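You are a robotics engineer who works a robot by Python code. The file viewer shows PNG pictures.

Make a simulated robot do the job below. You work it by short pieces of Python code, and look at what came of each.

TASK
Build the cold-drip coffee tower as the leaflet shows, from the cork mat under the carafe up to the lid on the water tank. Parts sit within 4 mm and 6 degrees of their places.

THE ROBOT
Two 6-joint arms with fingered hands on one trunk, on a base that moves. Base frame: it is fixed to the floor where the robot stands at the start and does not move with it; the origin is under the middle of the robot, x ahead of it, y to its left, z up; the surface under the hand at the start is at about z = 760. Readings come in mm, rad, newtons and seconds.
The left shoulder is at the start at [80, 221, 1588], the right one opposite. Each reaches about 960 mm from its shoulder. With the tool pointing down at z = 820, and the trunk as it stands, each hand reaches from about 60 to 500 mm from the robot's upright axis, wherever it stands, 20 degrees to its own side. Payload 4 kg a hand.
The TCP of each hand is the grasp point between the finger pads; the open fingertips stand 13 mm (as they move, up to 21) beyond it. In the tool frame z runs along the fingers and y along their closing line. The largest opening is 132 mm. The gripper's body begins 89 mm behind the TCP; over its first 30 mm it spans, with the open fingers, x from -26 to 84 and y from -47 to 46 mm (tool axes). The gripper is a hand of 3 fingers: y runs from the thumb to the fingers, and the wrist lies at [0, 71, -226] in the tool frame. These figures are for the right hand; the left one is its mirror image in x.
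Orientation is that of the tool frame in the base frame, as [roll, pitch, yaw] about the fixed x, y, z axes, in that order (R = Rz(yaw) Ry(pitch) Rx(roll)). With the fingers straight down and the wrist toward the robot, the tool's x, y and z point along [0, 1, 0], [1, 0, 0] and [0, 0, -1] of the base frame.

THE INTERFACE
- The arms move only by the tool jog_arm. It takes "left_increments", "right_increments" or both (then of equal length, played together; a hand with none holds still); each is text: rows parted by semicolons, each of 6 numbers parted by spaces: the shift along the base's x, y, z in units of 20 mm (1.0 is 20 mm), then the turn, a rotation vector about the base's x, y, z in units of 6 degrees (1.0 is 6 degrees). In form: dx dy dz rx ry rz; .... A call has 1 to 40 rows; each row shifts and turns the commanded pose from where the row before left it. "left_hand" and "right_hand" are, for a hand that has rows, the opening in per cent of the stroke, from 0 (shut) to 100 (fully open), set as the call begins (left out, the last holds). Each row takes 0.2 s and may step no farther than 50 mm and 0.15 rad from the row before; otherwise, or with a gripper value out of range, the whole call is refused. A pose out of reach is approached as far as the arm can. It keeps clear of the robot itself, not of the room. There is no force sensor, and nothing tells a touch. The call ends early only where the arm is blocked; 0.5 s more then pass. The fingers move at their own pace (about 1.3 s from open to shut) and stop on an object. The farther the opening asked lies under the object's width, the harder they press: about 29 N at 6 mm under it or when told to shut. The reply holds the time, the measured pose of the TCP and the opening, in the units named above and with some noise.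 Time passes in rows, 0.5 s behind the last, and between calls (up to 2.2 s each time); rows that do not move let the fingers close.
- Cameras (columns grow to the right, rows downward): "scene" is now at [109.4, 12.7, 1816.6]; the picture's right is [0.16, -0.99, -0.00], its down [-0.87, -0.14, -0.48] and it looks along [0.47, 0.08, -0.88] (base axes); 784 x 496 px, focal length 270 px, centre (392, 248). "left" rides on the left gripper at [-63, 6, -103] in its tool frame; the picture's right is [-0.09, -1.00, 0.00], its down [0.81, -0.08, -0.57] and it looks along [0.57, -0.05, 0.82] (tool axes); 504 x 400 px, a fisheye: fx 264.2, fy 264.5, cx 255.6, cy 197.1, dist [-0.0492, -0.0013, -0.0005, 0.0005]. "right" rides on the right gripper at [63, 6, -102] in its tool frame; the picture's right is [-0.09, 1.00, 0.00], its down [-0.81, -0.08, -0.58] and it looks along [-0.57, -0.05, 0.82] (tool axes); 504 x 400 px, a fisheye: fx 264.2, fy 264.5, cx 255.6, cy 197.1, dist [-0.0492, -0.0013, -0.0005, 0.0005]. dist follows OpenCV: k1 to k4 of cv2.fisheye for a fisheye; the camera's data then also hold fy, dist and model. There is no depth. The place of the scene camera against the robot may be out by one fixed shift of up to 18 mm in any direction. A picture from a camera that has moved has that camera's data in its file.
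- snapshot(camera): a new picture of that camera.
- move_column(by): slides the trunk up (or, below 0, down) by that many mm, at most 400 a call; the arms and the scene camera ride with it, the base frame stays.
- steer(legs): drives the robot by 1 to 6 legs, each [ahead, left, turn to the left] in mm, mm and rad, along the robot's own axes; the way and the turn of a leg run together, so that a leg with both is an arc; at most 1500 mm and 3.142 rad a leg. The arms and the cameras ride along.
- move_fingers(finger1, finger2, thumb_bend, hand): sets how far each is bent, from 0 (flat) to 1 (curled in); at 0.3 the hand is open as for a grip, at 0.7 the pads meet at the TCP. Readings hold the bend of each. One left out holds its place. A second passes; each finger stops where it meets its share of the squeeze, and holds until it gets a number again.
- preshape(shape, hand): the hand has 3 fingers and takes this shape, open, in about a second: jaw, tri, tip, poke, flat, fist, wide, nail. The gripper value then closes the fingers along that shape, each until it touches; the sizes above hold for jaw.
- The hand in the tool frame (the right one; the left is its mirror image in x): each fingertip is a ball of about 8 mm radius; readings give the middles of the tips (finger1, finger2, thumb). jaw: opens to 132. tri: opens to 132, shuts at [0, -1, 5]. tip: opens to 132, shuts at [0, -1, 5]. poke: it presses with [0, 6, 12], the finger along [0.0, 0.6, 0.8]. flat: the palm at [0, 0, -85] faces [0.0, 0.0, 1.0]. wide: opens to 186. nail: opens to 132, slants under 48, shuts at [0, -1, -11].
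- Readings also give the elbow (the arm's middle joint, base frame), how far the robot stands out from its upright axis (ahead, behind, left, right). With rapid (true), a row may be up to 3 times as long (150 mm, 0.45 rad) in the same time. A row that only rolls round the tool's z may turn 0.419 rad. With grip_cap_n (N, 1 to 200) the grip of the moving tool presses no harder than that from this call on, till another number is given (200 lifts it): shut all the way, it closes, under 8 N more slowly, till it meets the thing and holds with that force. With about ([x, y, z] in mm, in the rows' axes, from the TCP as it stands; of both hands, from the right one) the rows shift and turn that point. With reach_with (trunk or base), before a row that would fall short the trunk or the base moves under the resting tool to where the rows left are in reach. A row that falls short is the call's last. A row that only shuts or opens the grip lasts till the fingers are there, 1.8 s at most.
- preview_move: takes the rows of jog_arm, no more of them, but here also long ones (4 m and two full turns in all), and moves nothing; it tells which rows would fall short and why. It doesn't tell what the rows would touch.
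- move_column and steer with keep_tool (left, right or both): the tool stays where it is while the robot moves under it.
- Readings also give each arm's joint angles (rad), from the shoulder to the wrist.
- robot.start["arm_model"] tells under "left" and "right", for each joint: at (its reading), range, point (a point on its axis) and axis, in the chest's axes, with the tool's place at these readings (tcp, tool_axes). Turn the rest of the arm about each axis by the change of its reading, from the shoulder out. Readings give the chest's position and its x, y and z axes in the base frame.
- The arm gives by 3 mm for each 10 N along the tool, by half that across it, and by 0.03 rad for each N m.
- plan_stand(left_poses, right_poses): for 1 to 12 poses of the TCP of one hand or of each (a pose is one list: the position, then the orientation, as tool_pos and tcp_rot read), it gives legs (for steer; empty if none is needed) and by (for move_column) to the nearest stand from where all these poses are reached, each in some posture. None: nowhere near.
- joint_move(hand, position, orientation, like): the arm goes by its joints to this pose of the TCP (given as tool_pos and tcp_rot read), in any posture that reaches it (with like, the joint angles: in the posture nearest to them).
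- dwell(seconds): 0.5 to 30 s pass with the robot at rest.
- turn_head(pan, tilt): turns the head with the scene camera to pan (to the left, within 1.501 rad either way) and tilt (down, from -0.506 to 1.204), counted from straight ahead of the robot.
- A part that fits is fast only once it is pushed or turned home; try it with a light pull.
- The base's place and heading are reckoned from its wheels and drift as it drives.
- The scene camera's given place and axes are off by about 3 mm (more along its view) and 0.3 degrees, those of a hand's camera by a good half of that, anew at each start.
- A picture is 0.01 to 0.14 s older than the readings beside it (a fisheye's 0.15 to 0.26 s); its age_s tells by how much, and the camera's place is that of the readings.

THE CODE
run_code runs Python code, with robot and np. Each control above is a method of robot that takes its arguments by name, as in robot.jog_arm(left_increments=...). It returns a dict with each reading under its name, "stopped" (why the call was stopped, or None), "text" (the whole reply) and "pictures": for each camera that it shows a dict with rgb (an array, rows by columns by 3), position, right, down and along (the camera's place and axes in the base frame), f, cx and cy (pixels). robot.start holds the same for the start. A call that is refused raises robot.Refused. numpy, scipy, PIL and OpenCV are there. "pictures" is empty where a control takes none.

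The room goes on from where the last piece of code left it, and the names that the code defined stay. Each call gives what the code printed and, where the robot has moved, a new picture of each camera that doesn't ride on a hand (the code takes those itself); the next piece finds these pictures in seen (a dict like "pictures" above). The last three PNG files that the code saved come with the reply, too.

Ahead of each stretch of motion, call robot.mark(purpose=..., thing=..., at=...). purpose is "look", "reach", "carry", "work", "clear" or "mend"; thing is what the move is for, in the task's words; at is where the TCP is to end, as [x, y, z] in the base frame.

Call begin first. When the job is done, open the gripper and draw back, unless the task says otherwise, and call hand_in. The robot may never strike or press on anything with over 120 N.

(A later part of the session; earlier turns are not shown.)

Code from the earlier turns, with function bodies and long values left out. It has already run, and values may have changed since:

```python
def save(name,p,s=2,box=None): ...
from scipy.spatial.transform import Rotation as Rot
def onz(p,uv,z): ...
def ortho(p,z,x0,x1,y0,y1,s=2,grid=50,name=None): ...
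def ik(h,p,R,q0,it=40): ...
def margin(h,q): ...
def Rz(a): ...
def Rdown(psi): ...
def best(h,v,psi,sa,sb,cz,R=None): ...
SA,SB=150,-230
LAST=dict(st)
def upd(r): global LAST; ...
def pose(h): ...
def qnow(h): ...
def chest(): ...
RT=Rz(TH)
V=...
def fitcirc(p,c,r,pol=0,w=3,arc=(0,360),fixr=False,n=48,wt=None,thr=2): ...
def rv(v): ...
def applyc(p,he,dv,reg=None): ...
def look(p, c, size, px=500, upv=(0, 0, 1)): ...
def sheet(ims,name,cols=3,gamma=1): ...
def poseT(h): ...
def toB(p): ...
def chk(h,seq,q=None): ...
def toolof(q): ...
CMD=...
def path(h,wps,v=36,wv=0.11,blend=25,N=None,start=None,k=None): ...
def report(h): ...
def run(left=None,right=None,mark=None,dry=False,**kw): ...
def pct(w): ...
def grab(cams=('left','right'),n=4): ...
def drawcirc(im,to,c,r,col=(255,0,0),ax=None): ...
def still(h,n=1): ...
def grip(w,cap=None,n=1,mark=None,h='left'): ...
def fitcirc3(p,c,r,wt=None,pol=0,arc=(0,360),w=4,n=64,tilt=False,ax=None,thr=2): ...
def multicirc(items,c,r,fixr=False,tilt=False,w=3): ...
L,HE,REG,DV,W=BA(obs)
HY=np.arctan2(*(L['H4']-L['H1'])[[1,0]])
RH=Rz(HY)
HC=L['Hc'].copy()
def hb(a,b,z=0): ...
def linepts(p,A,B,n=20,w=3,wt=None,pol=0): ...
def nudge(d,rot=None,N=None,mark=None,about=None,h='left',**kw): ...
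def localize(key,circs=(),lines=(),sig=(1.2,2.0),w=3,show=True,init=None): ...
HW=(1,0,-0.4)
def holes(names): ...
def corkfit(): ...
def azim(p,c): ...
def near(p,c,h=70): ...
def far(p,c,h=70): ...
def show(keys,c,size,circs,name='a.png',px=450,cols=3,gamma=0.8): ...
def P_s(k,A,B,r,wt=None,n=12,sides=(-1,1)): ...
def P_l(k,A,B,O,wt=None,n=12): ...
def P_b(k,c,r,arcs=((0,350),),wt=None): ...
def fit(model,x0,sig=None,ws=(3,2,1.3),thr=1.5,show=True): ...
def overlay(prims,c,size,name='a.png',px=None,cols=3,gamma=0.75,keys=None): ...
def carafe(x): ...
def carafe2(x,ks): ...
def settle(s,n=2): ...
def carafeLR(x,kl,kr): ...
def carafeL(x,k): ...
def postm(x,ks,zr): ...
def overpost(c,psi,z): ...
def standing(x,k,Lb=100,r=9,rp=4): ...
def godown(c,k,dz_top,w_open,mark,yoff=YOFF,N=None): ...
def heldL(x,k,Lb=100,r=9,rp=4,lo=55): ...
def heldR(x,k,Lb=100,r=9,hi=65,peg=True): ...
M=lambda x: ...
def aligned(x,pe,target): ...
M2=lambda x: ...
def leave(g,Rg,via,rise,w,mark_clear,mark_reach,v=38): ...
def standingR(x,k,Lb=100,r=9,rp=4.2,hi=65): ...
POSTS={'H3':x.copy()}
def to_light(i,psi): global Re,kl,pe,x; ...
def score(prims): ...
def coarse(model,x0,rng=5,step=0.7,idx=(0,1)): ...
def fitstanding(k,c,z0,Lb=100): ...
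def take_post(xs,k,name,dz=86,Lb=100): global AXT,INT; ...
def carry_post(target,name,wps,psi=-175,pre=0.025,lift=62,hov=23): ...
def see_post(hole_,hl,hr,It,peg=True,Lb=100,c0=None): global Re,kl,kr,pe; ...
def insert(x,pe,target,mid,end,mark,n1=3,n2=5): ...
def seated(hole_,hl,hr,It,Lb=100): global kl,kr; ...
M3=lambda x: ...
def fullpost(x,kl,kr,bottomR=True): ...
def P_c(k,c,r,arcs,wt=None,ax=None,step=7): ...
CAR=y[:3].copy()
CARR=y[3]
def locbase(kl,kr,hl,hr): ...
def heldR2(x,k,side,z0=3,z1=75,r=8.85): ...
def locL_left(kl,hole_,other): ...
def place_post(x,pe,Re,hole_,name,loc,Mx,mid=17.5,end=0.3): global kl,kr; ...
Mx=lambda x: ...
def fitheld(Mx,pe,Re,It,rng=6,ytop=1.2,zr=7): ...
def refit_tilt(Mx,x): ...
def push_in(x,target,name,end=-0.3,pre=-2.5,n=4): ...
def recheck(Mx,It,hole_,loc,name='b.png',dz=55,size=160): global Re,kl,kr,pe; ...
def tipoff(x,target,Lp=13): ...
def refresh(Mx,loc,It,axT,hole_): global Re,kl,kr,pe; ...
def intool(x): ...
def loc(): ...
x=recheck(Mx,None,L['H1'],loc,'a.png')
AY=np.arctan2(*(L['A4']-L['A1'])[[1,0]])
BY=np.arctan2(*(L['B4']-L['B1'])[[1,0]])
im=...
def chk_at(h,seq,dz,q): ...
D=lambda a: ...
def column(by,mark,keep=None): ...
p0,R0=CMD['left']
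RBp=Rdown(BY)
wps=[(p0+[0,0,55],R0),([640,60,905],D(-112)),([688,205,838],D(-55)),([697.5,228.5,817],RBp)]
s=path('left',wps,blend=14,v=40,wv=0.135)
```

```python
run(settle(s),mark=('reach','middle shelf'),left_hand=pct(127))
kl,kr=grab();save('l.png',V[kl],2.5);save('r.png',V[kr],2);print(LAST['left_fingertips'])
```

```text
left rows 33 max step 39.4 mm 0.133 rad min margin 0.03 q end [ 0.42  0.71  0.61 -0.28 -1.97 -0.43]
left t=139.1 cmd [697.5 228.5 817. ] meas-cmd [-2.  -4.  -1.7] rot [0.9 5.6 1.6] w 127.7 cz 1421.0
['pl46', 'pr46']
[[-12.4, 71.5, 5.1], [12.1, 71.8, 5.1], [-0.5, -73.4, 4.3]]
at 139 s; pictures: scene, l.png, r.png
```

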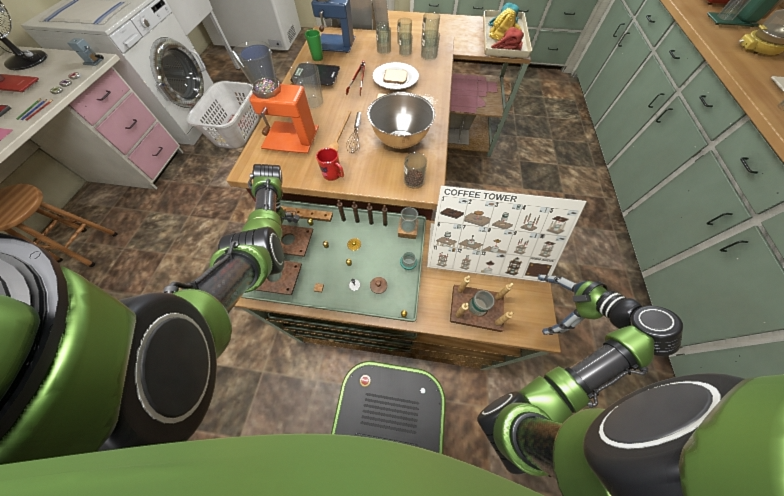

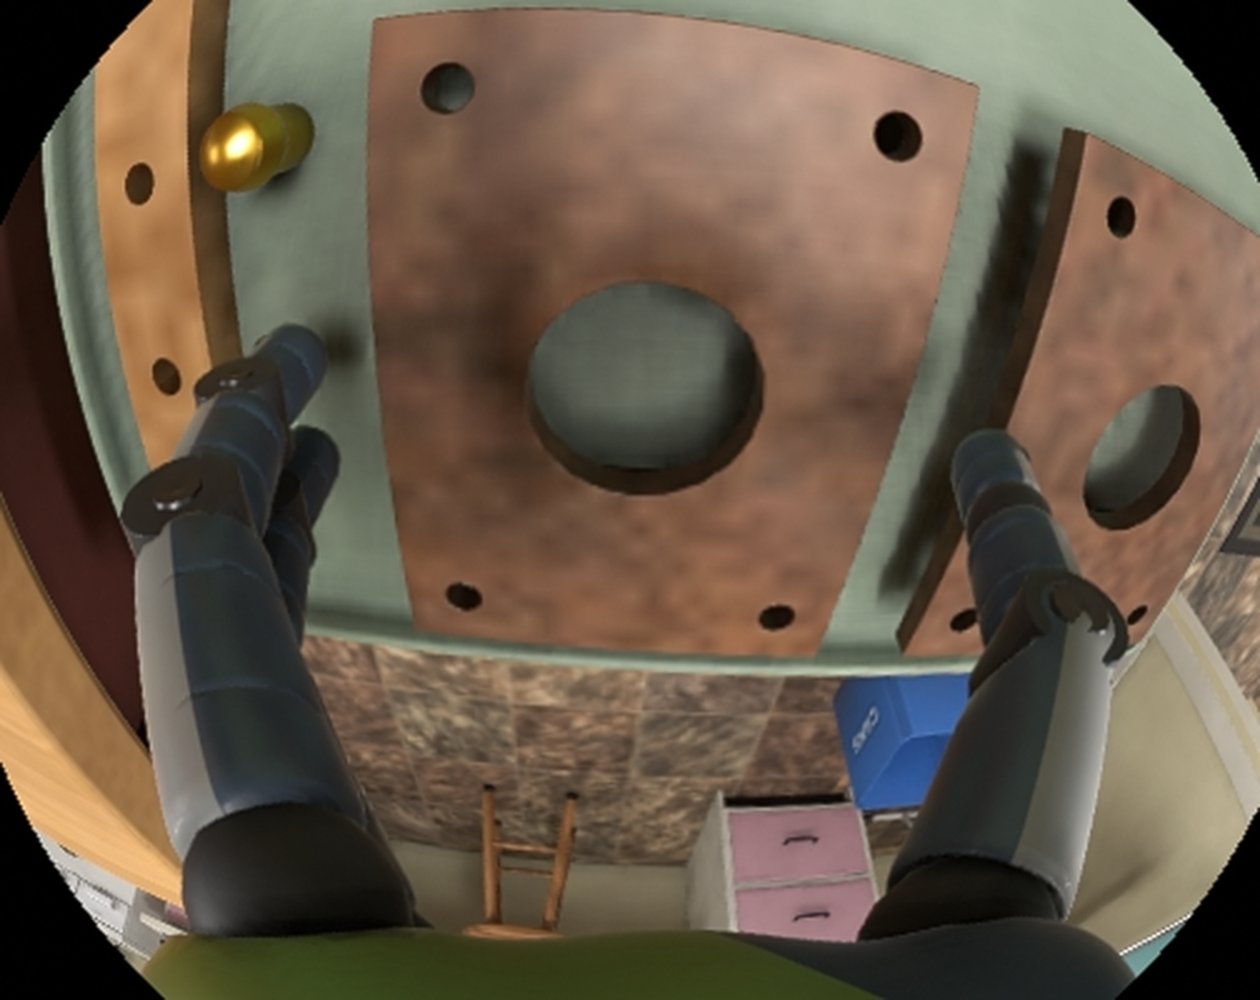

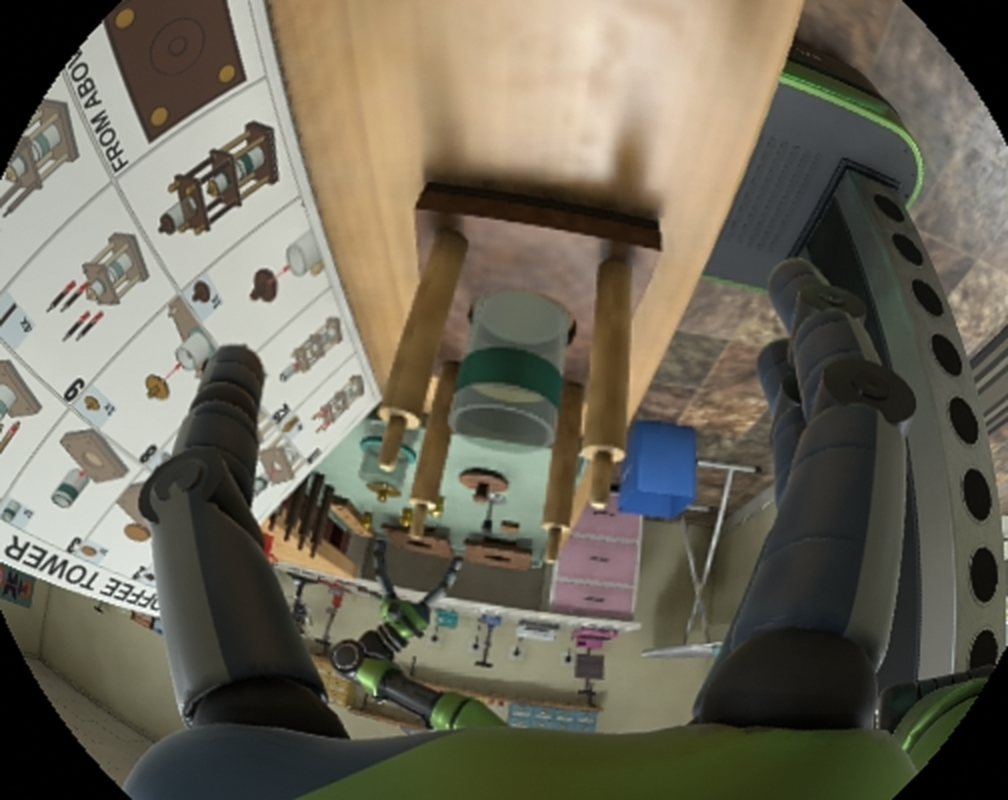

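```python
HA,HB=42.02,62.15
def plateR(x): return rv([x[3],x[4],0])@Rz(x[5])
def plate(x,k,hs=((1,1),(1,-1),(-1,1),(-1,-1)),eds='fblr',centre=True,seg=70):
    c=np.array(x[:3]);R=plateR(x);o=[]
    for sa,sb in hs: o.append(P_c(k,c+R@[sa*HA,sb*HB,0],5.15,[(0,345)],HW,R[:,2],15))
    if centre: o.append(P_c(k,c,25,[(0,352)],None,R[:,2],8))
    E={'f':([-58,-seg,0],[-58,seg,0],[-1,0,0]),'b':([58,-seg,0],[58,seg,0],[1,0,0]),'l':([-52,78,0],[52,78,0],[0,1,0]),'r':([-52,-78,0],[52,-78,0],[0,-1,0])}
    for e in eds:
        A,B,O=E[e];o.append(P_l(k,c+R@A,c+R@B,R@O,None,14))
    return o
Mp=lambda x:plate(x,kl)
x=fit(Mp,coarse(Mp,[*L['Bc'],0,0,BY],rng=4,step=1),sig=[5,5,4,.02,.02,.02]);pe,Re=toolof(W[kl])
print('in tool',Re.T@(x[:3]-pe),Rot.from_matrix(plateR(x)@np.diag([1,1,1])@(Re@Rdown(0).T).T).as_rotvec()*1000,'tool-cmd',pe-CMD['left'][0])
th=fit(lambda t:[P_c(kl,x[:3]-[0,0,t[0]],25,[(40,140)],None)],[10],ws=(4,2));overlay(Mp(x)+[P_c(kl,x[:3]-[0,0,th[0]],25,[(40,140)],None)],x[:3],240,px=900)
```

```text
[694.793 224.678 795.185  -0.001  -0.002   0.016] sd [0.03 0.03 0.05 0.   0.   0.  ] res 0.33(23) -0.06(23) 0.22(23) 0.07(23) 0.01(43) 0.11(14) -0.16(14) 0.01(14) 0.48(12)
in tool [-0.77  0.01 19.5 ] [-3.78 -7.17 -3.44] tool-cmd [-2.63 -3.1  -2.31]
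[10.239] sd [0.26] res -0.17(14)
at 139 s; pictures: a.png
```

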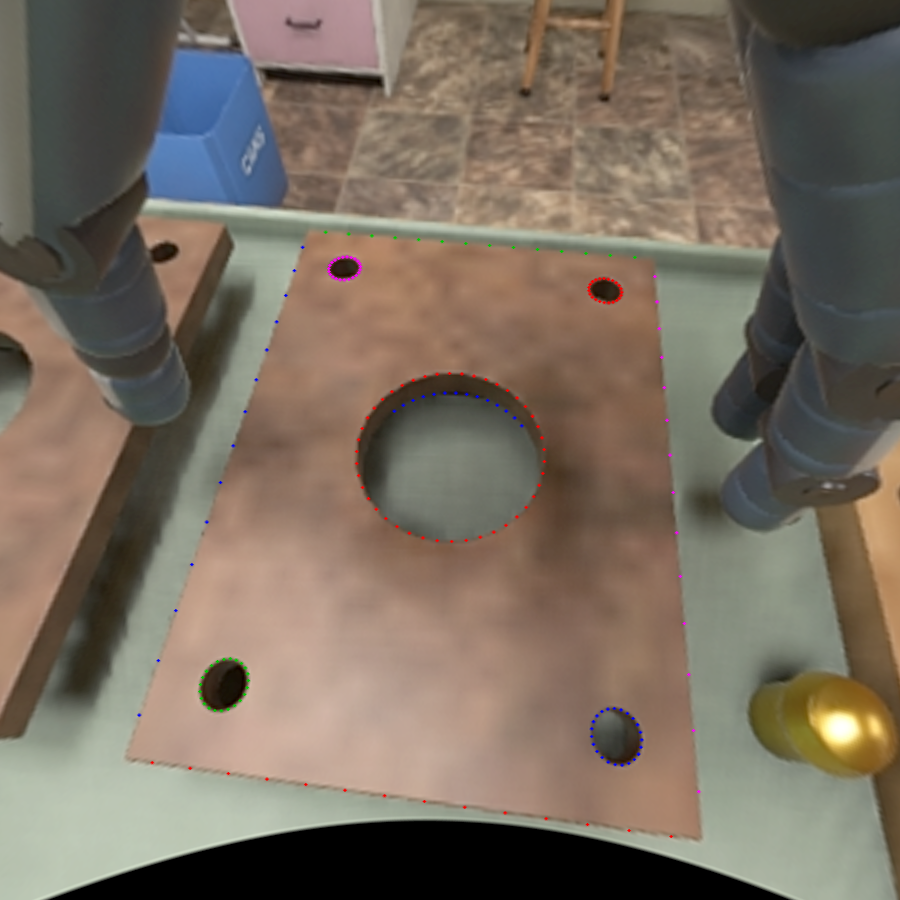

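```python
p0,R0=CMD['left'];d=x[:3]+[0,0,-0.3]-pe
run(settle(path('left',[(p0+d,R0)],N=3),1),mark=('reach','middle shelf'))
p,R=poseT('left');assert Rot.from_matrix(R@CMD['left'][1].T).magnitude()<0.016
k0,=grab(('left',));pe,Re=toolof(W[k0]);y=fit(lambda x:plate(x,k0),coarse(lambda x:plate(x,k0),[*(pe+Re@[0,0,0.3]),0,0,BY],rng=[2,2,3],step=1,idx=(0,1,2)),sig=[5,5,4,.02,.02,.02]);it=Re.T@(y[:3]-pe);print('in tool',it)
if abs(it[2]+0.3)<2.5:
    grip(98,cap=18,n=2);print(LAST['left_fingertips'])
    kl,=grab(('left',));pe,Re=toolof(W[kl]);x=fit(Mp,[*(pe+Re@it),0,0,BY],sig=[5,5,4,.02,.02,.02],ws=(4,2,1.3))
    print('in tool',Re.T@(x[:3]-pe),Rot.from_matrix(plateR(x)@(Re@Rdown(0).T).T).as_rotvec()*1000);overlay(Mp(x),x[:3],240,px=900)
```

```text
left rows 4 max step 11.2 mm 0.000 rad min margin 0.05 q end [ 0.41  0.76  0.46 -0.26 -1.87 -0.39]
left t=140.2 cmd [697.4 227.8 797.2] meas-cmd [-1.2 -2.8 -2.9] rot [0.9 5.6 1.6] w 127.7 cz 1421.0
['pl47']
[696.605 224.484 792.498  -0.001  -0.003   0.016] sd [0.03 0.03 0.04 0.   0.   0.  ] res 0.32(23) 0.01(23) 0.19(23) 0.10(23) 0.11(42) 0.02(14) -0.05(14) -0.84(14) 0.73(9)
in tool [ 0.75 -0.64  0.12]
left t=141.3 cmd [697.4 227.8 797.2] meas-cmd [-0.7 -2.9 -2.6] rot [0.9 5.6 1.6] w 115.2 cz 1421.0
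[[-11.8, 63.9, 5.1], [12.1, 64.5, 5.7], [0.7, -63.6, 5.7]]
['pl48']
[695.403 225.399 796.083   0.     -0.      0.016] sd [0.03 0.03 0.04 0.   0.   0.  ] res 0.33(23) -0.02(23) 0.27(23) 0.09(23) 0.11(41) 0.15(13) -0.11(14) -0.68(14) 0.63(8)
in tool [ 0.85 -0.54 -1.09] [-2.42 -4.65 -3.23]
at 141 s; pictures: scene, a.png
```

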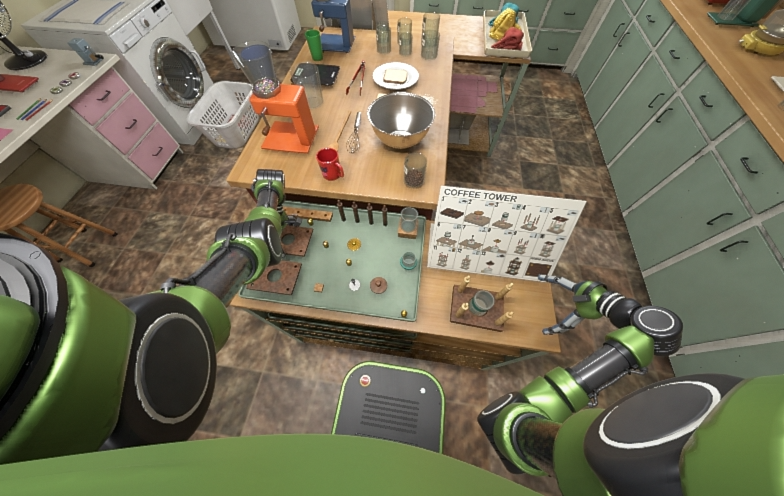

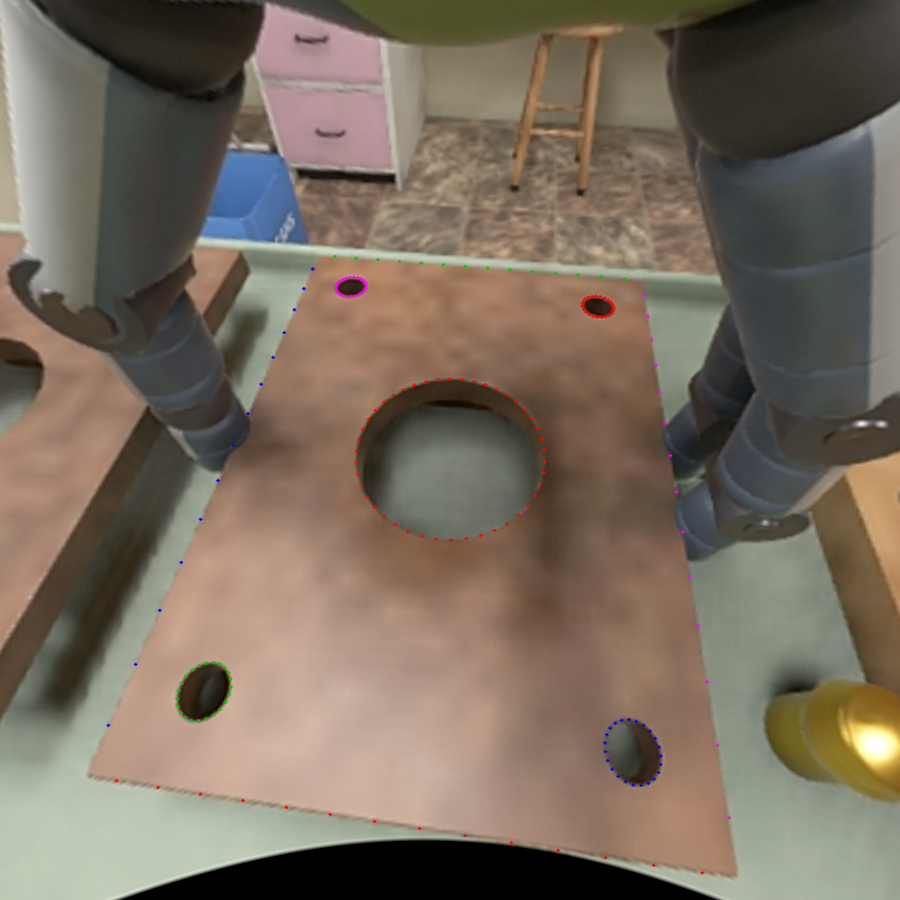

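```python
ItP=Re.T@(x[:3]-pe);RPl=Re.T@plateR(x)
p0,R0=CMD['left'];RT_=Rdown(HY-np.pi+0.0032-0.004);e=hb(0,0,147)-RT_@ItP-np.array([-1,-2.3,-1.8])
wps=[(p0+[0,0,23],R0),([688,205,842],D(-55)),([640,60,915],D(-112)),([570,-260,960],D(-172)),(e+[0,0,30],RT_),(e,RT_)]
s=path('left',wps,blend=14,v=38,wv=0.125);print(len(s),np.round([p for p,R in s[:4]]),np.round([p for p,R in s[-8:]]))
run(settle(s),mark=('carry','middle shelf'))
kl,kr=grab();save('l.png',V[kl],2.5);sheet([look(W[kr],[553,-465,880],260,1100)[0]],'r.png',1,0.8)
```

```text
35 [[697. 228. 805.]
 [697. 227. 819.]
 [696. 225. 823.]
 [695. 222. 826.]] [[ 568. -285.  961.]
 [ 565. -321.  961.]
 [ 562. -358.  962.]
 [ 559. -395.  963.]
 [ 556. -431.  964.]
 [ 554. -459.  960.]
 [ 554. -462.  943.]
 [ 554. -462.  935.]]
left rows 37 max step 36.7 mm 0.121 rad min margin 0.00 q end [-1.05  0.4   1.49 -0.58 -1.48 -2.2 ]
left t=149.8 cmd [ 553.6 -461.6  934.7] meas-cmd [-2.3 -1.6 -2.2] rot [-0.1 -1.6  8.8] w 115.1 cz 1420.7
['pl49', 'pr49']
at 150 s; pictures: scene, l.png, r.png
```

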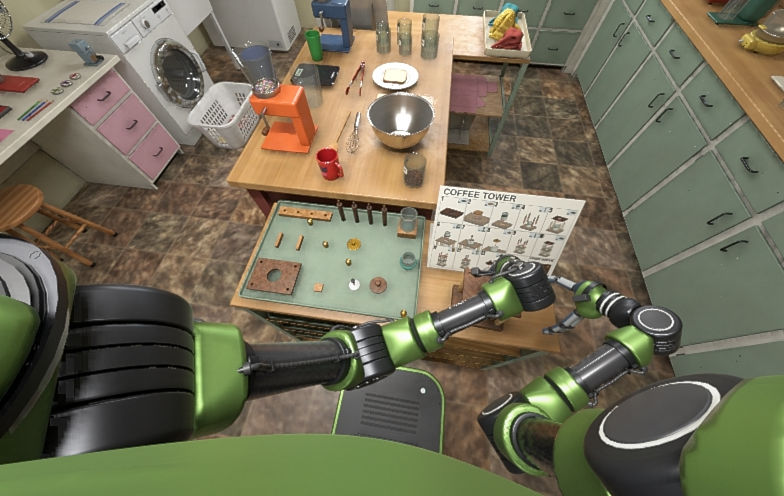

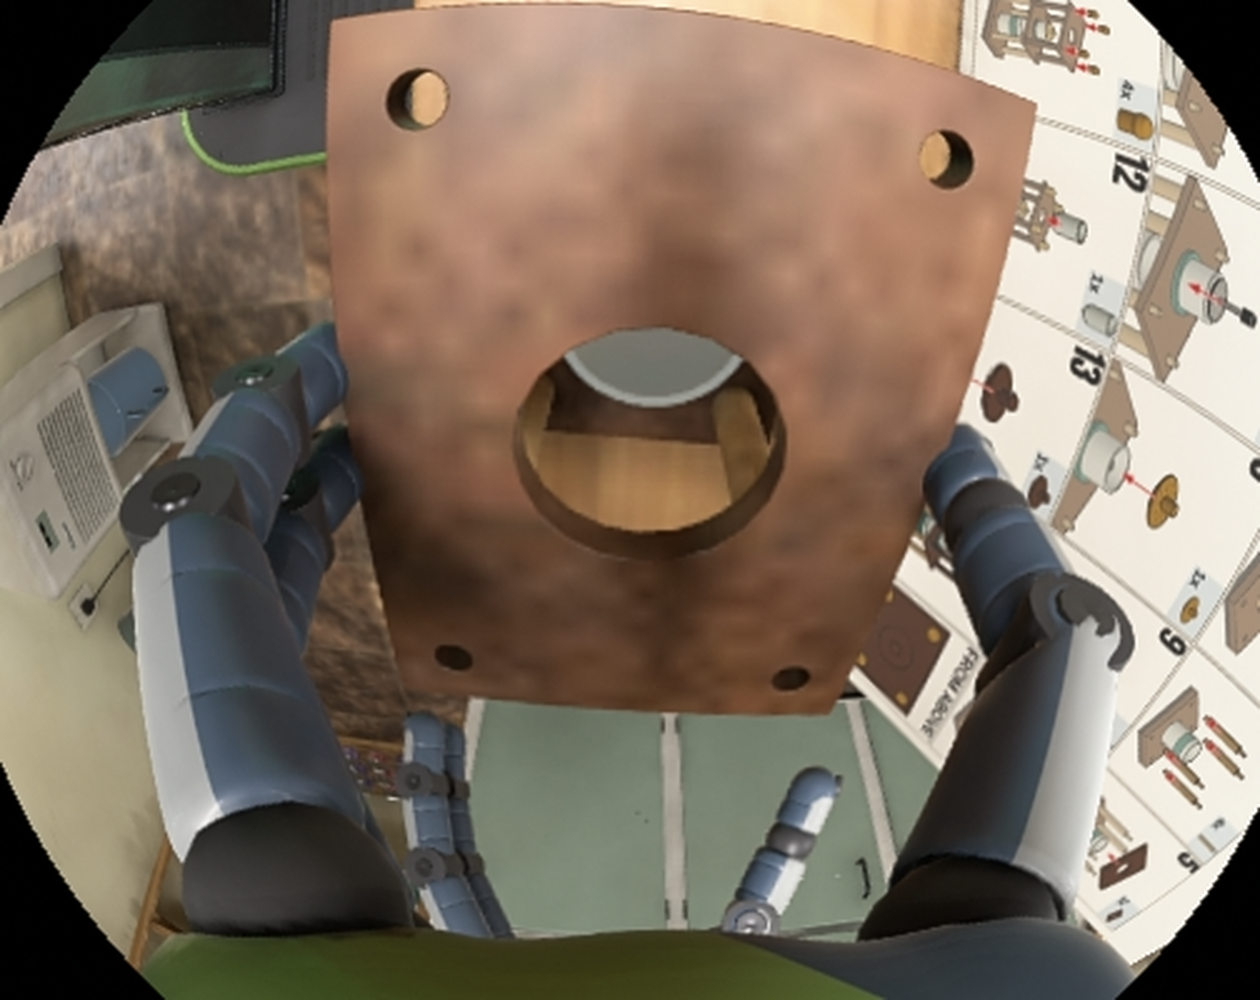

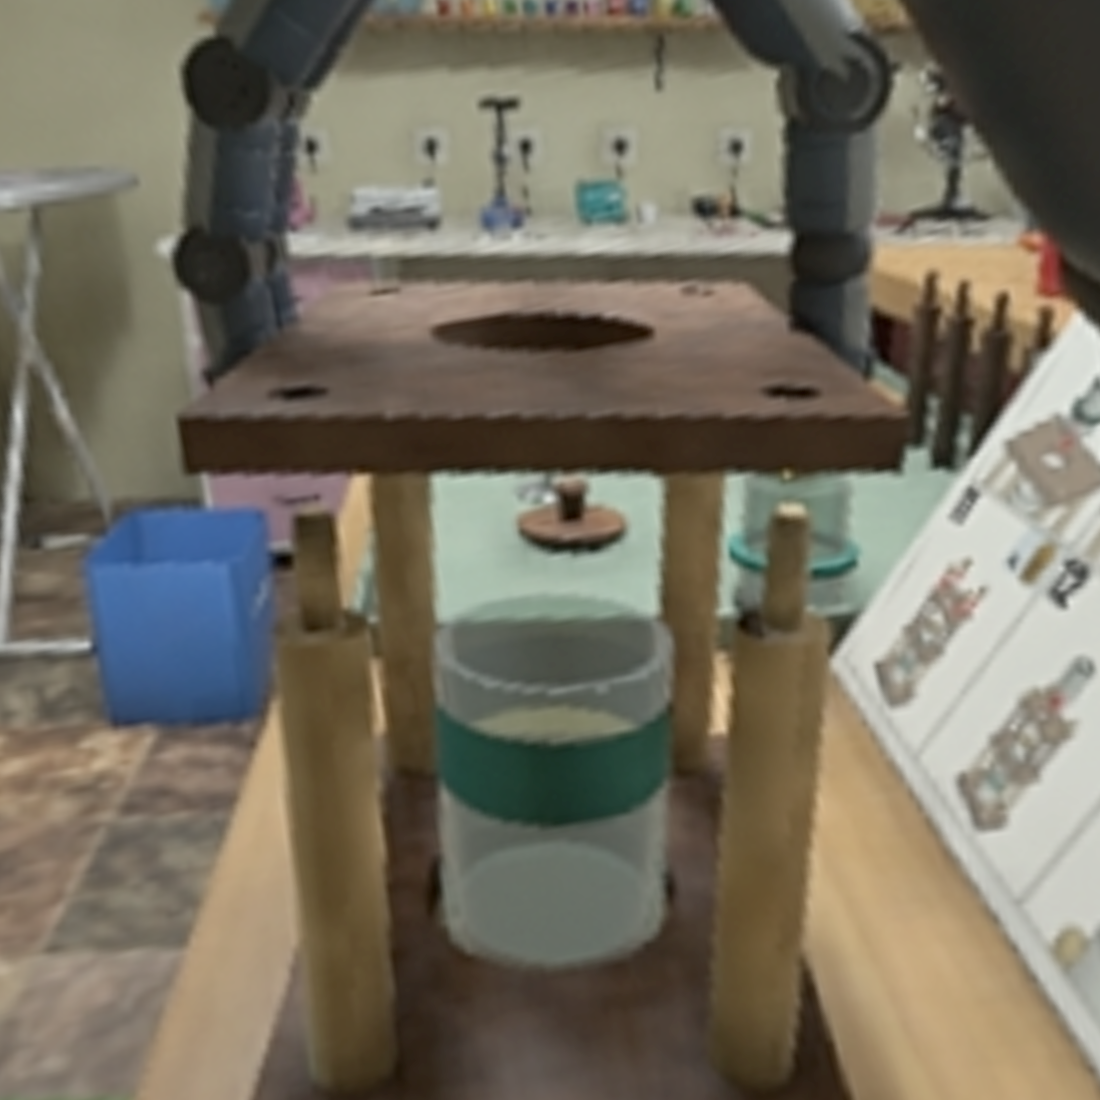

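```python
PX={k:np.array(v[:2]) for k,v in POSTS.items()};ZS=889.8
def setcam(k,dv):
    b=V[k].get('_base')
    if b is None: b=V[k]['_base']=applyc({a:v for a,v in V[k].items() if a!='_base'},HE[V[k]['cam']],np.zeros(6))
    W[k]=applyc(b,np.zeros(6),np.asarray(dv,float))
def P3(xy,z): return np.array([xy[0],xy[1],z])
def towerR(k,pegs=True,far_top=878):
    o=[P_l(k,hb(-56,-82),hb(56,-82),RH@[0,-1,0],None,14),P_l(k,hb(-62,-78),hb(-62,-45),RH@[-1,0,0],None,8),P_l(k,hb(62,-78),hb(62,-45),RH@[1,0,0],None,8)]
    for n in ('H2','H3'):
        o+=[P_s(k,P3(PX[n],795),P3(PX[n],884),8.85,None,14),P_c(k,P3(PX[n],ZS),8.85,near(W[k],P3(PX[n],0),60),None,None,10)]
        if pegs: o+=[P_s(k,P3(PX[n],896),P3(PX[n],910),4,None,6)]
    for n in ('H1','H4'): o+=[P_s(k,P3(PX[n],845),P3(PX[n],far_top),8.85,None,8)]
    ar=near(W[k],CAR,50);o+=[P_c(k,P3(CAR,824.4),29.3,ar,(1,0,0)),P_c(k,P3(CAR,845.9),29.3,ar,(-1,0,0))]
    return o
def plateRv(x,k):
    c=np.array(x[:3]);R=plateR(x)
    return plate(x,k,hs=((1,-1),(-1,-1)),eds='lr',centre=True)+[P_l(k,c+R@[sa*58,-74,0],c+R@[sa*58,-20,0],R@[sa,0,0],None,10) for sa in (-1,1)]+[P_l(k,c+R@[-52,-78,-10.1],c+R@[52,-78,-10.1],R@[0,0,-1],None,14)]+[P_l(k,c+R@[sa*58,-78,-2],c+R@[sa*58,-78,-8],R@[sa,0,0],None,4) for sa in (-1,1)]
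def MJ(y):
    setcam(kl,y[6:12]);setcam(kr,y[12:18])
    return plate(y,kl,eds='fbr')+[P_c(kl,CAR,CARR,[(-130,-55)],None,None,5),P_l(kl,hb(-25,-82),hb(25,-82),RH@[0,-1,0],None,10)]+towerR(kr)+plateRv(y,kr)
SIGJ=[5,5,5,.02,.02,.02]+[1.2]*3+[1.8]*3+[1.2]*3+[1.8]*3
def pxyz(c,R):
    yw=np.arctan2(R[1,0],R[0,0]);yw=(yw+np.pi/2)%np.pi-np.pi/2;n_=R[:,2];return [*c,-n_[1],n_[0],yw]
pe,Re=toolof(W[kl]);y0=pxyz(pe+Re@ItP,Re@RPl)+[0]*6+list(DV['pr45'])
y=fit(MJ,y0,sig=SIGJ,ws=(4,2.5,1.5,1.3));pr=MJ(y)
overlay([p for p in pr if p['k']==kr],[553,-465,865],260,px=1000);overlay([p for p in pr if p['k']==kl],[553,-465,925],220,px=800,name='b.png')
def plate_err(y,pegs):
    R=plateR(y);c=np.array(y[:3]);o={}
    for n,(sa,sb) in {'H1':(-1,1),'H2':(-1,-1),'H3':(1,-1),'H4':(1,1)}.items():
        h=c+R@[sa*HA,sb*HB,-10];o[n]=np.r_[h[:2]-pegs[n],h[2]]
    return o
print(plate_err(y,PX),'tilt',y[3:5]*1000,'yaw',(y[5]-HY)*1000);pe,Re=toolof(W[kl]);print('tool',pe-CMD['left'][0],'in tool',Re.T@(y[:3]-pe))
```

```text
[ 551.742 -464.739  933.403    0.007    0.001   -0.035   -0.983   -0.761   -1.933   -1.083   -0.425   -1.259    0.463   -0.56     1.932   -0.881    0.807   -0.332] sd [0.11 0.12 0.1  0.   0.   0.   0.25 0.21 0.16 1.09 1.18 1.7  0.2  0.19 0.23 1.04 0.72 0.69] res -0.02(15) 0.25(23) -0.39(18) 0.27(23) 0.08(43) -0.03(13) -0.00(10) -0.01(12) 0.05(15) -0.09(10) -0.17(11) -0.07(8) 0.05(8) -0.06(26) -0.16(10) 0.16(10) -0.13(25) -0.14(9) 0.55(11) 0.04(15) 0.07(16) 0.02(14) 0.28(14) -0.03(23) -0.04(23) 0.17(44) -0.05(14) -0.22(14) -0.10(9) 0.02(9) 0.37(14) -0.09(4) -0.06(2)
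{'H1': array([ -1.33,  -0.23, 923.86]), 'H2': array([ -0.99,  -0.32, 923.06]), 'H3': array([ -1.82,   0.53, 922.95]), 'H4': array([ -1.65,   0.52, 923.75])} tilt [6.52 1.1 ] yaw 2.759080422414628
tool [-2.88 -2.21 -2.14] in tool [ 0.94 -1.03 -0.89]
at 150 s; pictures: a.png, b.png
```

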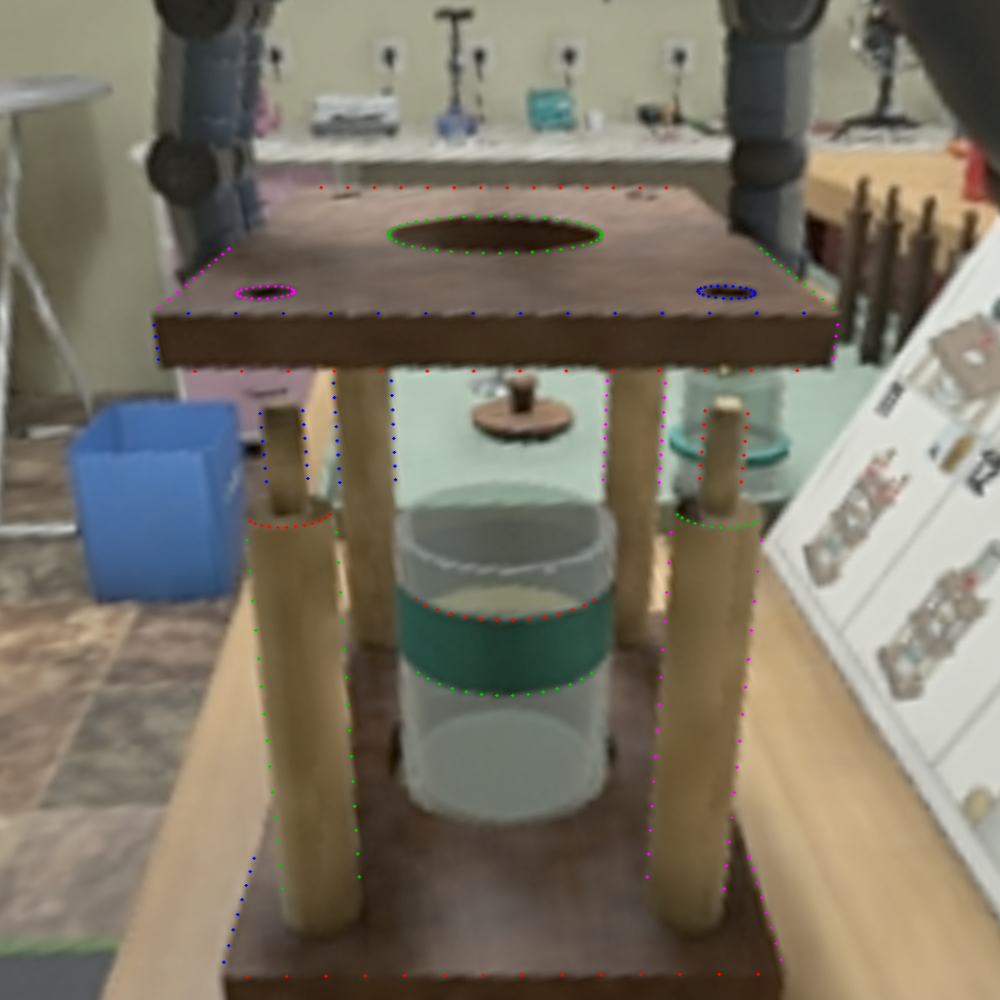

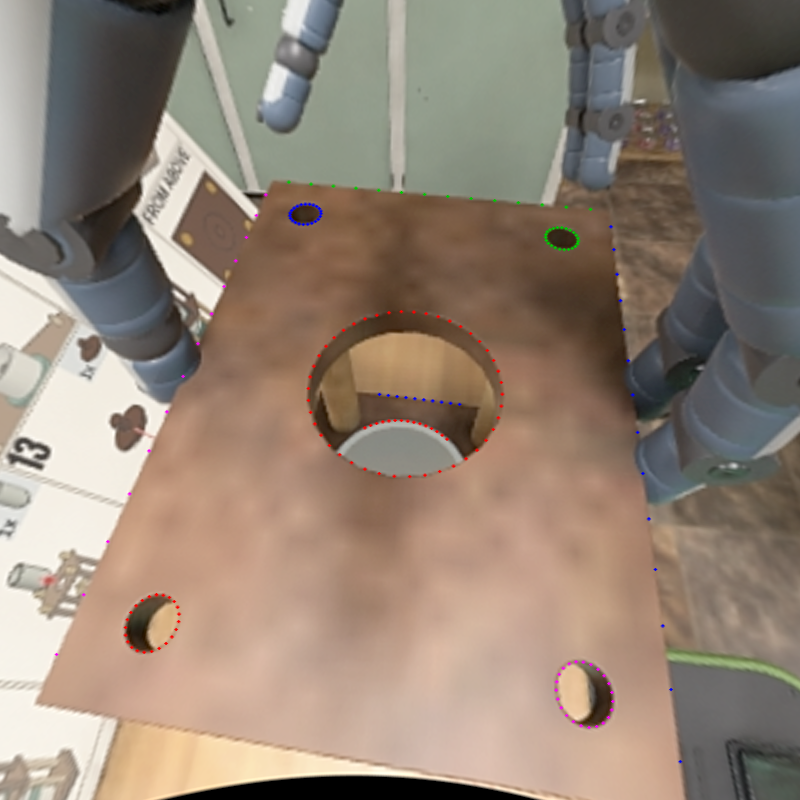

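```python
def seeplate(MJ,y,pegs,dmove,c,name='a.png'):
    global kl,kr,pe,Re
    kl,kr=grab();y0=np.array(y,float);y0[:3]+=dmove;y0[6:12]=0
    y=fit(MJ,y0,sig=SIGJ,ws=(4,2.5,1.5,1.3),show=False);pr=MJ(y);overlay([p for p in pr if p['k']==kr],c,200,px=800,name=name)
    E=plate_err(y,pegs);pe,Re=toolof(W[kl]);print(E,'tilt',y[3:5]*1000,'yaw',(y[5]-HY)*1000,'\ntool',pe-CMD['left'][0],'in tool',Re.T@(y[:3]-pe),'dv',y[6:]);return y,np.array(list(E.values()))
d=np.array([1.45,-0.1,-6.0]);p0,R0=CMD['left']
run(settle(path('left',[(p0+d,R0)],N=2)),mark=('carry','middle shelf'))
y,E=seeplate(MJ,y,PX,d,[553,-465,895])
```

```text
left t=150.7 cmd [ 555.1 -461.7  928.7] meas-cmd [-3.1 -0.8 -2.4] rot [2.  0.5 8.8] w 115.1 cz 1420.7
['pl50', 'pr50']
{'H1': array([  0.69,   0.55, 918.09]), 'H2': array([  1.18,   0.46, 917.09]), 'H3': array([  0.35,   1.41, 916.88]), 'H4': array([  0.37,   1.4 , 917.88])} tilt [8.16 2.2 ] yaw 3.9577892527266414 
tool [-2.24 -1.29 -2.06] in tool [ 0.95 -1.04 -0.89] dv [-0.83 -0.1  -0.96 -0.15  0.55 -1.13  0.5  -0.67  1.99 -0.9   0.46  0.17]
at 151 s; pictures: scene, a.png
```

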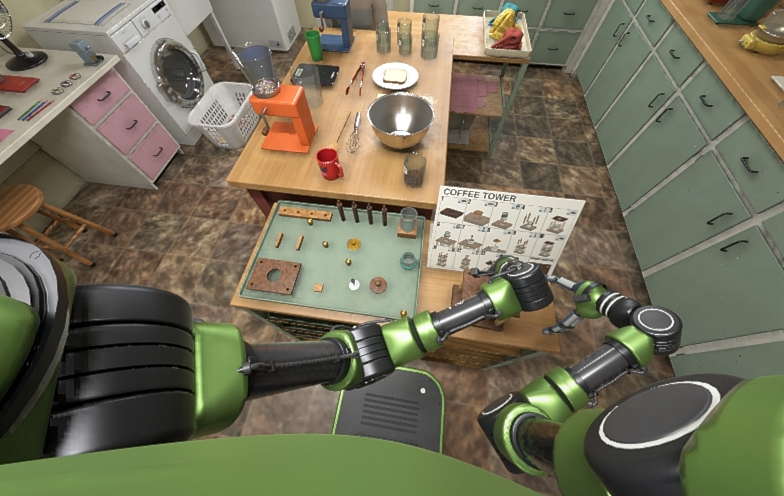

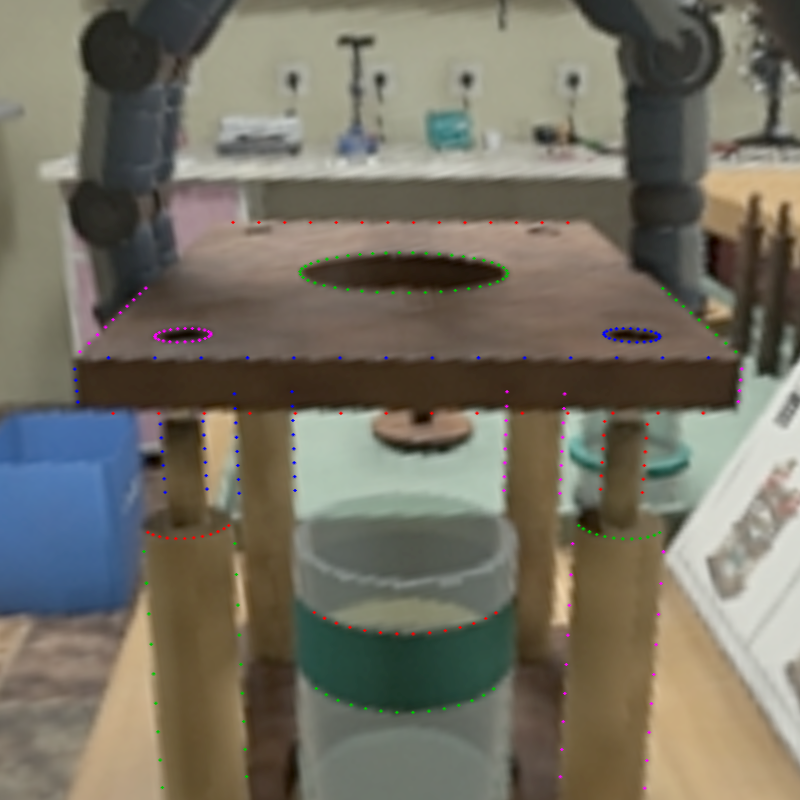

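```python
p0,R0=CMD['left'];p1=p0+[-0.5,-0.6,-1.5];dz=ZS-E[:,2].mean()-0.3;p2=p0+[-0.5,-0.6,dz]
run(settle(path('left',[(p1,R0)],N=1,k=1)+path('left',[(p2,R0)],N=8,start=(p1,R0),k=0.35)),mark=('carry','middle shelf'))
def MJ2(y):
    setcam(kl,y[6:12]);setcam(kr,y[12:18])
    return plate(y,kl,eds='fbr',hs=())+[P_c(kl,CAR,CARR,[(-130,-55)],None,None,5)]+[p for i,p in enumerate(towerR(kr,False,far_top=855)) if i not in(4,6)]+plateRv(y,kr)[2:]
y,E=seeplate(MJ2,y,PX,p2-p0,[553,-465,880]);save('l.png',V[kl],2)
```

```text
left t=153.0 cmd [ 554.6 -462.3  900.7] meas-cmd [-0.6 -2.3 -1.8] rot [-0.1 -1.6  8.8] w 115.1 cz 1420.7
['pl51', 'pr51']
{'H1': array([  0.96,  -1.12, 889.23]), 'H2': array([  1.05,  -1.21, 889.43]), 'H3': array([  0.21,  -0.53, 889.26]), 'H4': array([  0.64,  -0.55, 889.06])} tilt [-1.54  2.05] yaw 0.728378199434103 
tool [-1.66 -2.36 -2.37] in tool [ 0.99 -1.04 -0.94] dv [ 1.08 -0.46 -1.77 -0.79 -0.64 -3.09 -0.01 -0.42  1.63 -0.55  0.53 -2.61]
at 153 s; pictures: scene, a.png, l.png
```

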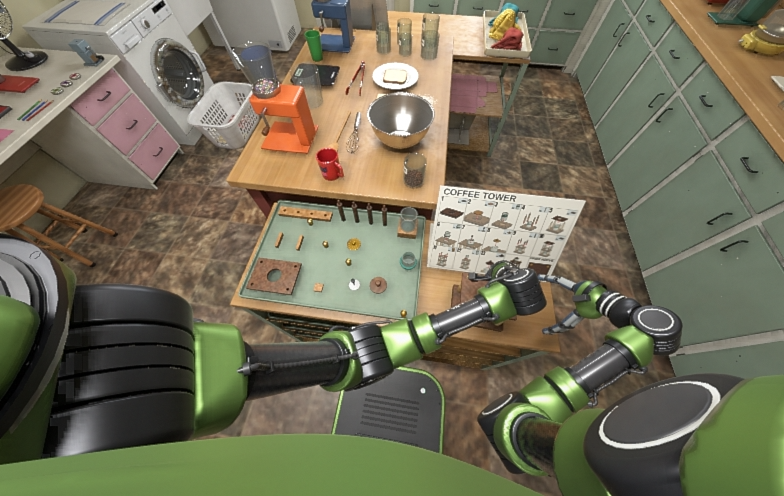

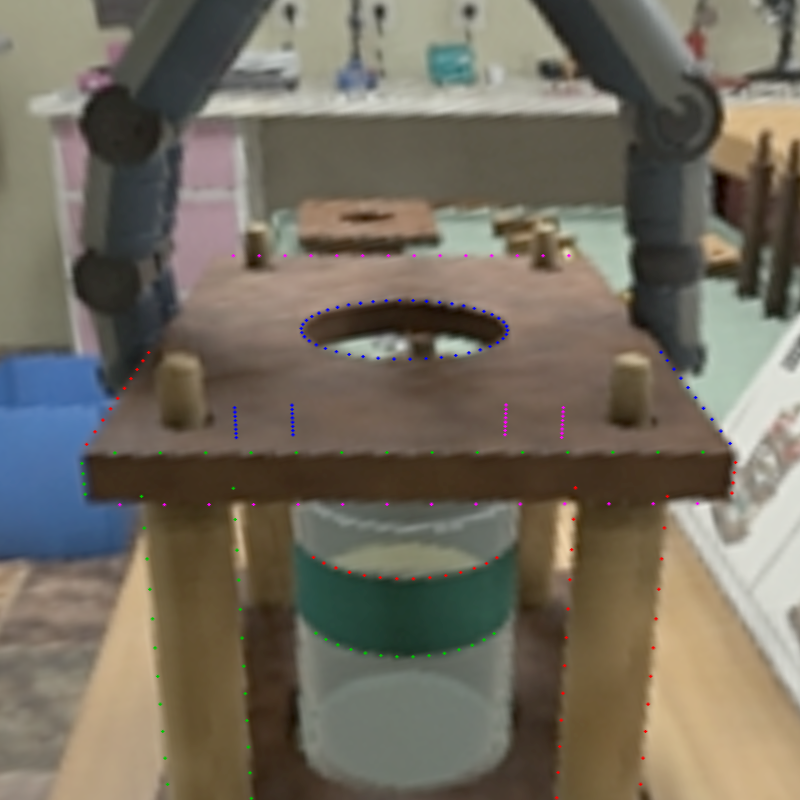

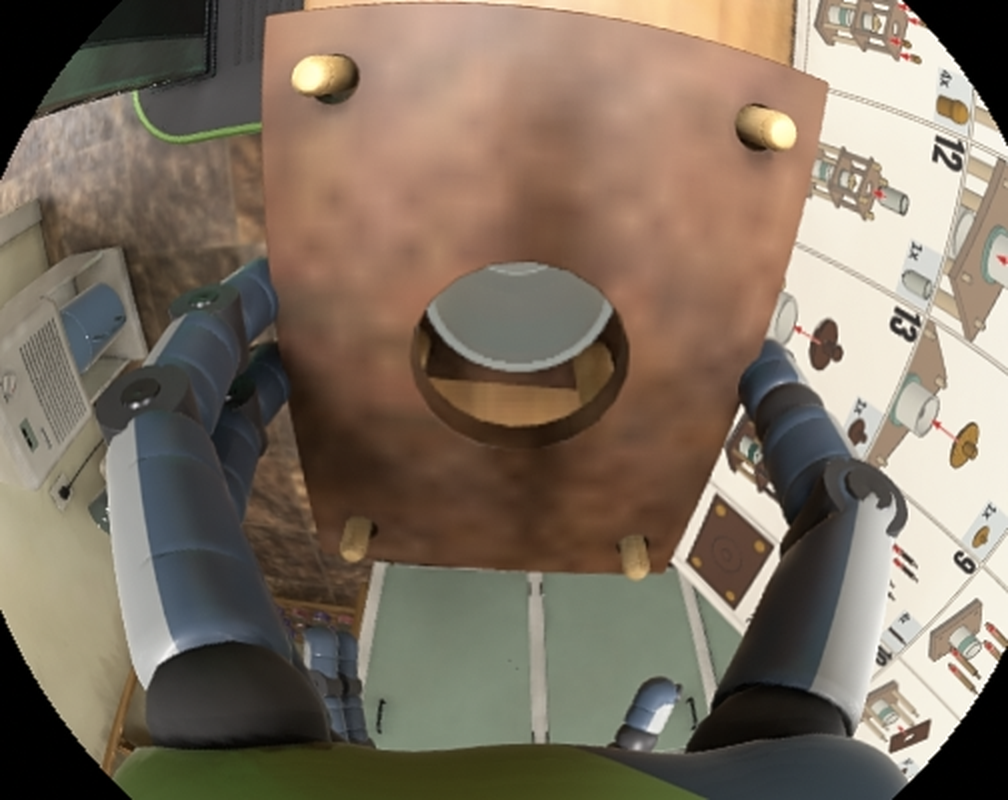

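```python
grip(131,mark=('clear','middle shelf'),n=2)
kl,kr=grab()
def towerR2(k):
    o=[P_l(k,hb(-56,-82),hb(56,-82),RH@[0,-1,0],None,14),P_l(k,hb(-62,-78),hb(-62,-45),RH@[-1,0,0],None,8),P_l(k,hb(62,-78),hb(62,-45),RH@[1,0,0],None,8)]
    for n in ('H2','H3'): o+=[P_s(k,P3(PX[n],795),P3(PX[n],872),8.85,None,14)]
    ar=near(W[k],CAR,50);return o+[P_c(k,P3(CAR,824.4),29.3,ar,(1,0,0)),P_c(k,P3(CAR,845.9),29.3,ar,(-1,0,0))]
def MJ3(y):
    setcam(kl,y[6:12]);setcam(kr,y[12:18])
    return plate(y,kl,eds='fbr',hs=())+[P_c(kl,CAR,CARR,[(-150,-30)],None,None,5)]+towerR2(kr)+plateRv(y,kr)[2:]
y0=y.copy();y0[6:12]=0;y=fit(MJ3,y0,sig=SIGJ,ws=(3,1.5,1.3));MJ3(y);SH=y[:6].copy();print(SH[:3]-HC,SH[3:5]*1000,(SH[5]-HY)*1000)
PEG={}
for n in PX:
    def Mg(x):
        o=[P_s(k,P3(x,903),P3(x,x[2]-3),4,None,7) for k in (kl,kr)]+[P_c(kl,P3(x,x[2]),2.7,far(W[kl],P3(x,0),70),None,None,15),P_c(kr,P3(x,x[2]),2.7,far(W[kr],P3(x,0),70),None,None,15)]
        return o
    PEG[n]=fit(Mg,[*PX[n],914],sig=[2,2,2],ws=(2,1.3));print(n,PEG[n][:2]-PX[n])
show([kl,kr],[553,-465,905],190,[(PEG[n],2.7) for n in PEG],'a.png',700)
def dripm(x,ks):
    a,b,z1,z2,zt,R,r=x;o=[]
    for k in ks:
        ar=near(W[k],[a,b,0],60)
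        o+=[P_c(k,[a,b,z1],R,ar,(1,-0.3,0))]
        if k in('pr0','pl14'): o+=[P_c(k,[a,b,z2],r,ar,(-1,0.3,0))]
        if k=='pr0': o+=[P_c(k,[a,b,zt],r,far(W[k],[a,b,0],90),None)]
        else: o+=[P_s(k,[a,b,z2+4],[a,b,zt-4],r,None,8),P_c(k,[a,b,z2],r,ar,(-1,0.3,0))]
    return o
ks=['pr0','pl1','pr1','pr3']
xd=fit(lambda x:dripm(x,ks),[680,-222,787,792,826,30,24],sig=[5,5,4,4,5,1,1]);overlay(dripm(xd,ks),[680,-222,800],100,name='b.png',cols=4,px=350)
```

```text
left t=154.4 cmd [ 554.6 -462.3  900.7] meas-cmd [-0.7 -2.7 -2.1] rot [-0.1 -1.6  8.8] w 132.0 cz 1420.7
['pl52', 'pr52']
[ 553.922 -465.106  899.256   -0.002    0.      -0.037   -0.089   -0.348   -0.103    0.121    2.346   -2.391    0.507   -0.644    1.768   -0.43     0.979   -0.594] sd [0.11 0.1  0.1  0.   0.   0.   0.36 0.21 0.16 1.36 2.04 2.05 0.44 0.22 0.33 1.29 0.99 1.79] res 0.07(41) 0.05(13) 0.02(12) -0.08(13) -0.02(24) -0.19(13) 0.05(8) 0.03(8) -0.09(28) -0.04(26) -0.01(14) 0.19(14) 0.11(41) -0.10(10) -0.30(14) 0.12(7) -0.07(8) 0.45(11) -0.15(4) -0.01(4)
[  0.8   -0.38 112.31] [-1.61  0.35] 0.7188166100578347
[ 593.715 -528.271  913.522] sd [0.1  0.27 0.16] res 0.20(13) 0.61(9) 0.00(0) 0.02(8)
H3 [0.34 0.52]
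[ 508.712 -523.893  915.678] sd [0.08 0.26 0.21] res 0.26(12) 0.13(12) 0.15(7) -0.54(4)
H2 [0.16 1.11]
[ 598.513 -404.128  911.419] sd [0.14 0.04 0.19] res -0.04(14) 0.45(10) -0.10(8) -0.10(5)
H4 [0.97 0.43]
[ 513.285 -400.442  912.106] sd [0.09 0.04 0.16] res 0.03(14) 0.80(14) -0.02(8) 0.06(7)
H1 [0.05 0.43]
[ 677.422 -222.398  788.736  789.614  821.206   30.596   22.022] sd [0.15 0.11 0.19 0.17 0.43 0.2  0.14] res -0.00(15) 0.43(15) 0.10(20) 0.13(17) -0.33(12) -0.24(17) -0.31(17) -0.25(16) 0.02(17) 0.09(17) -0.21(14) -0.07(17)
at 154 s; pictures: scene, a.png, b.png
```

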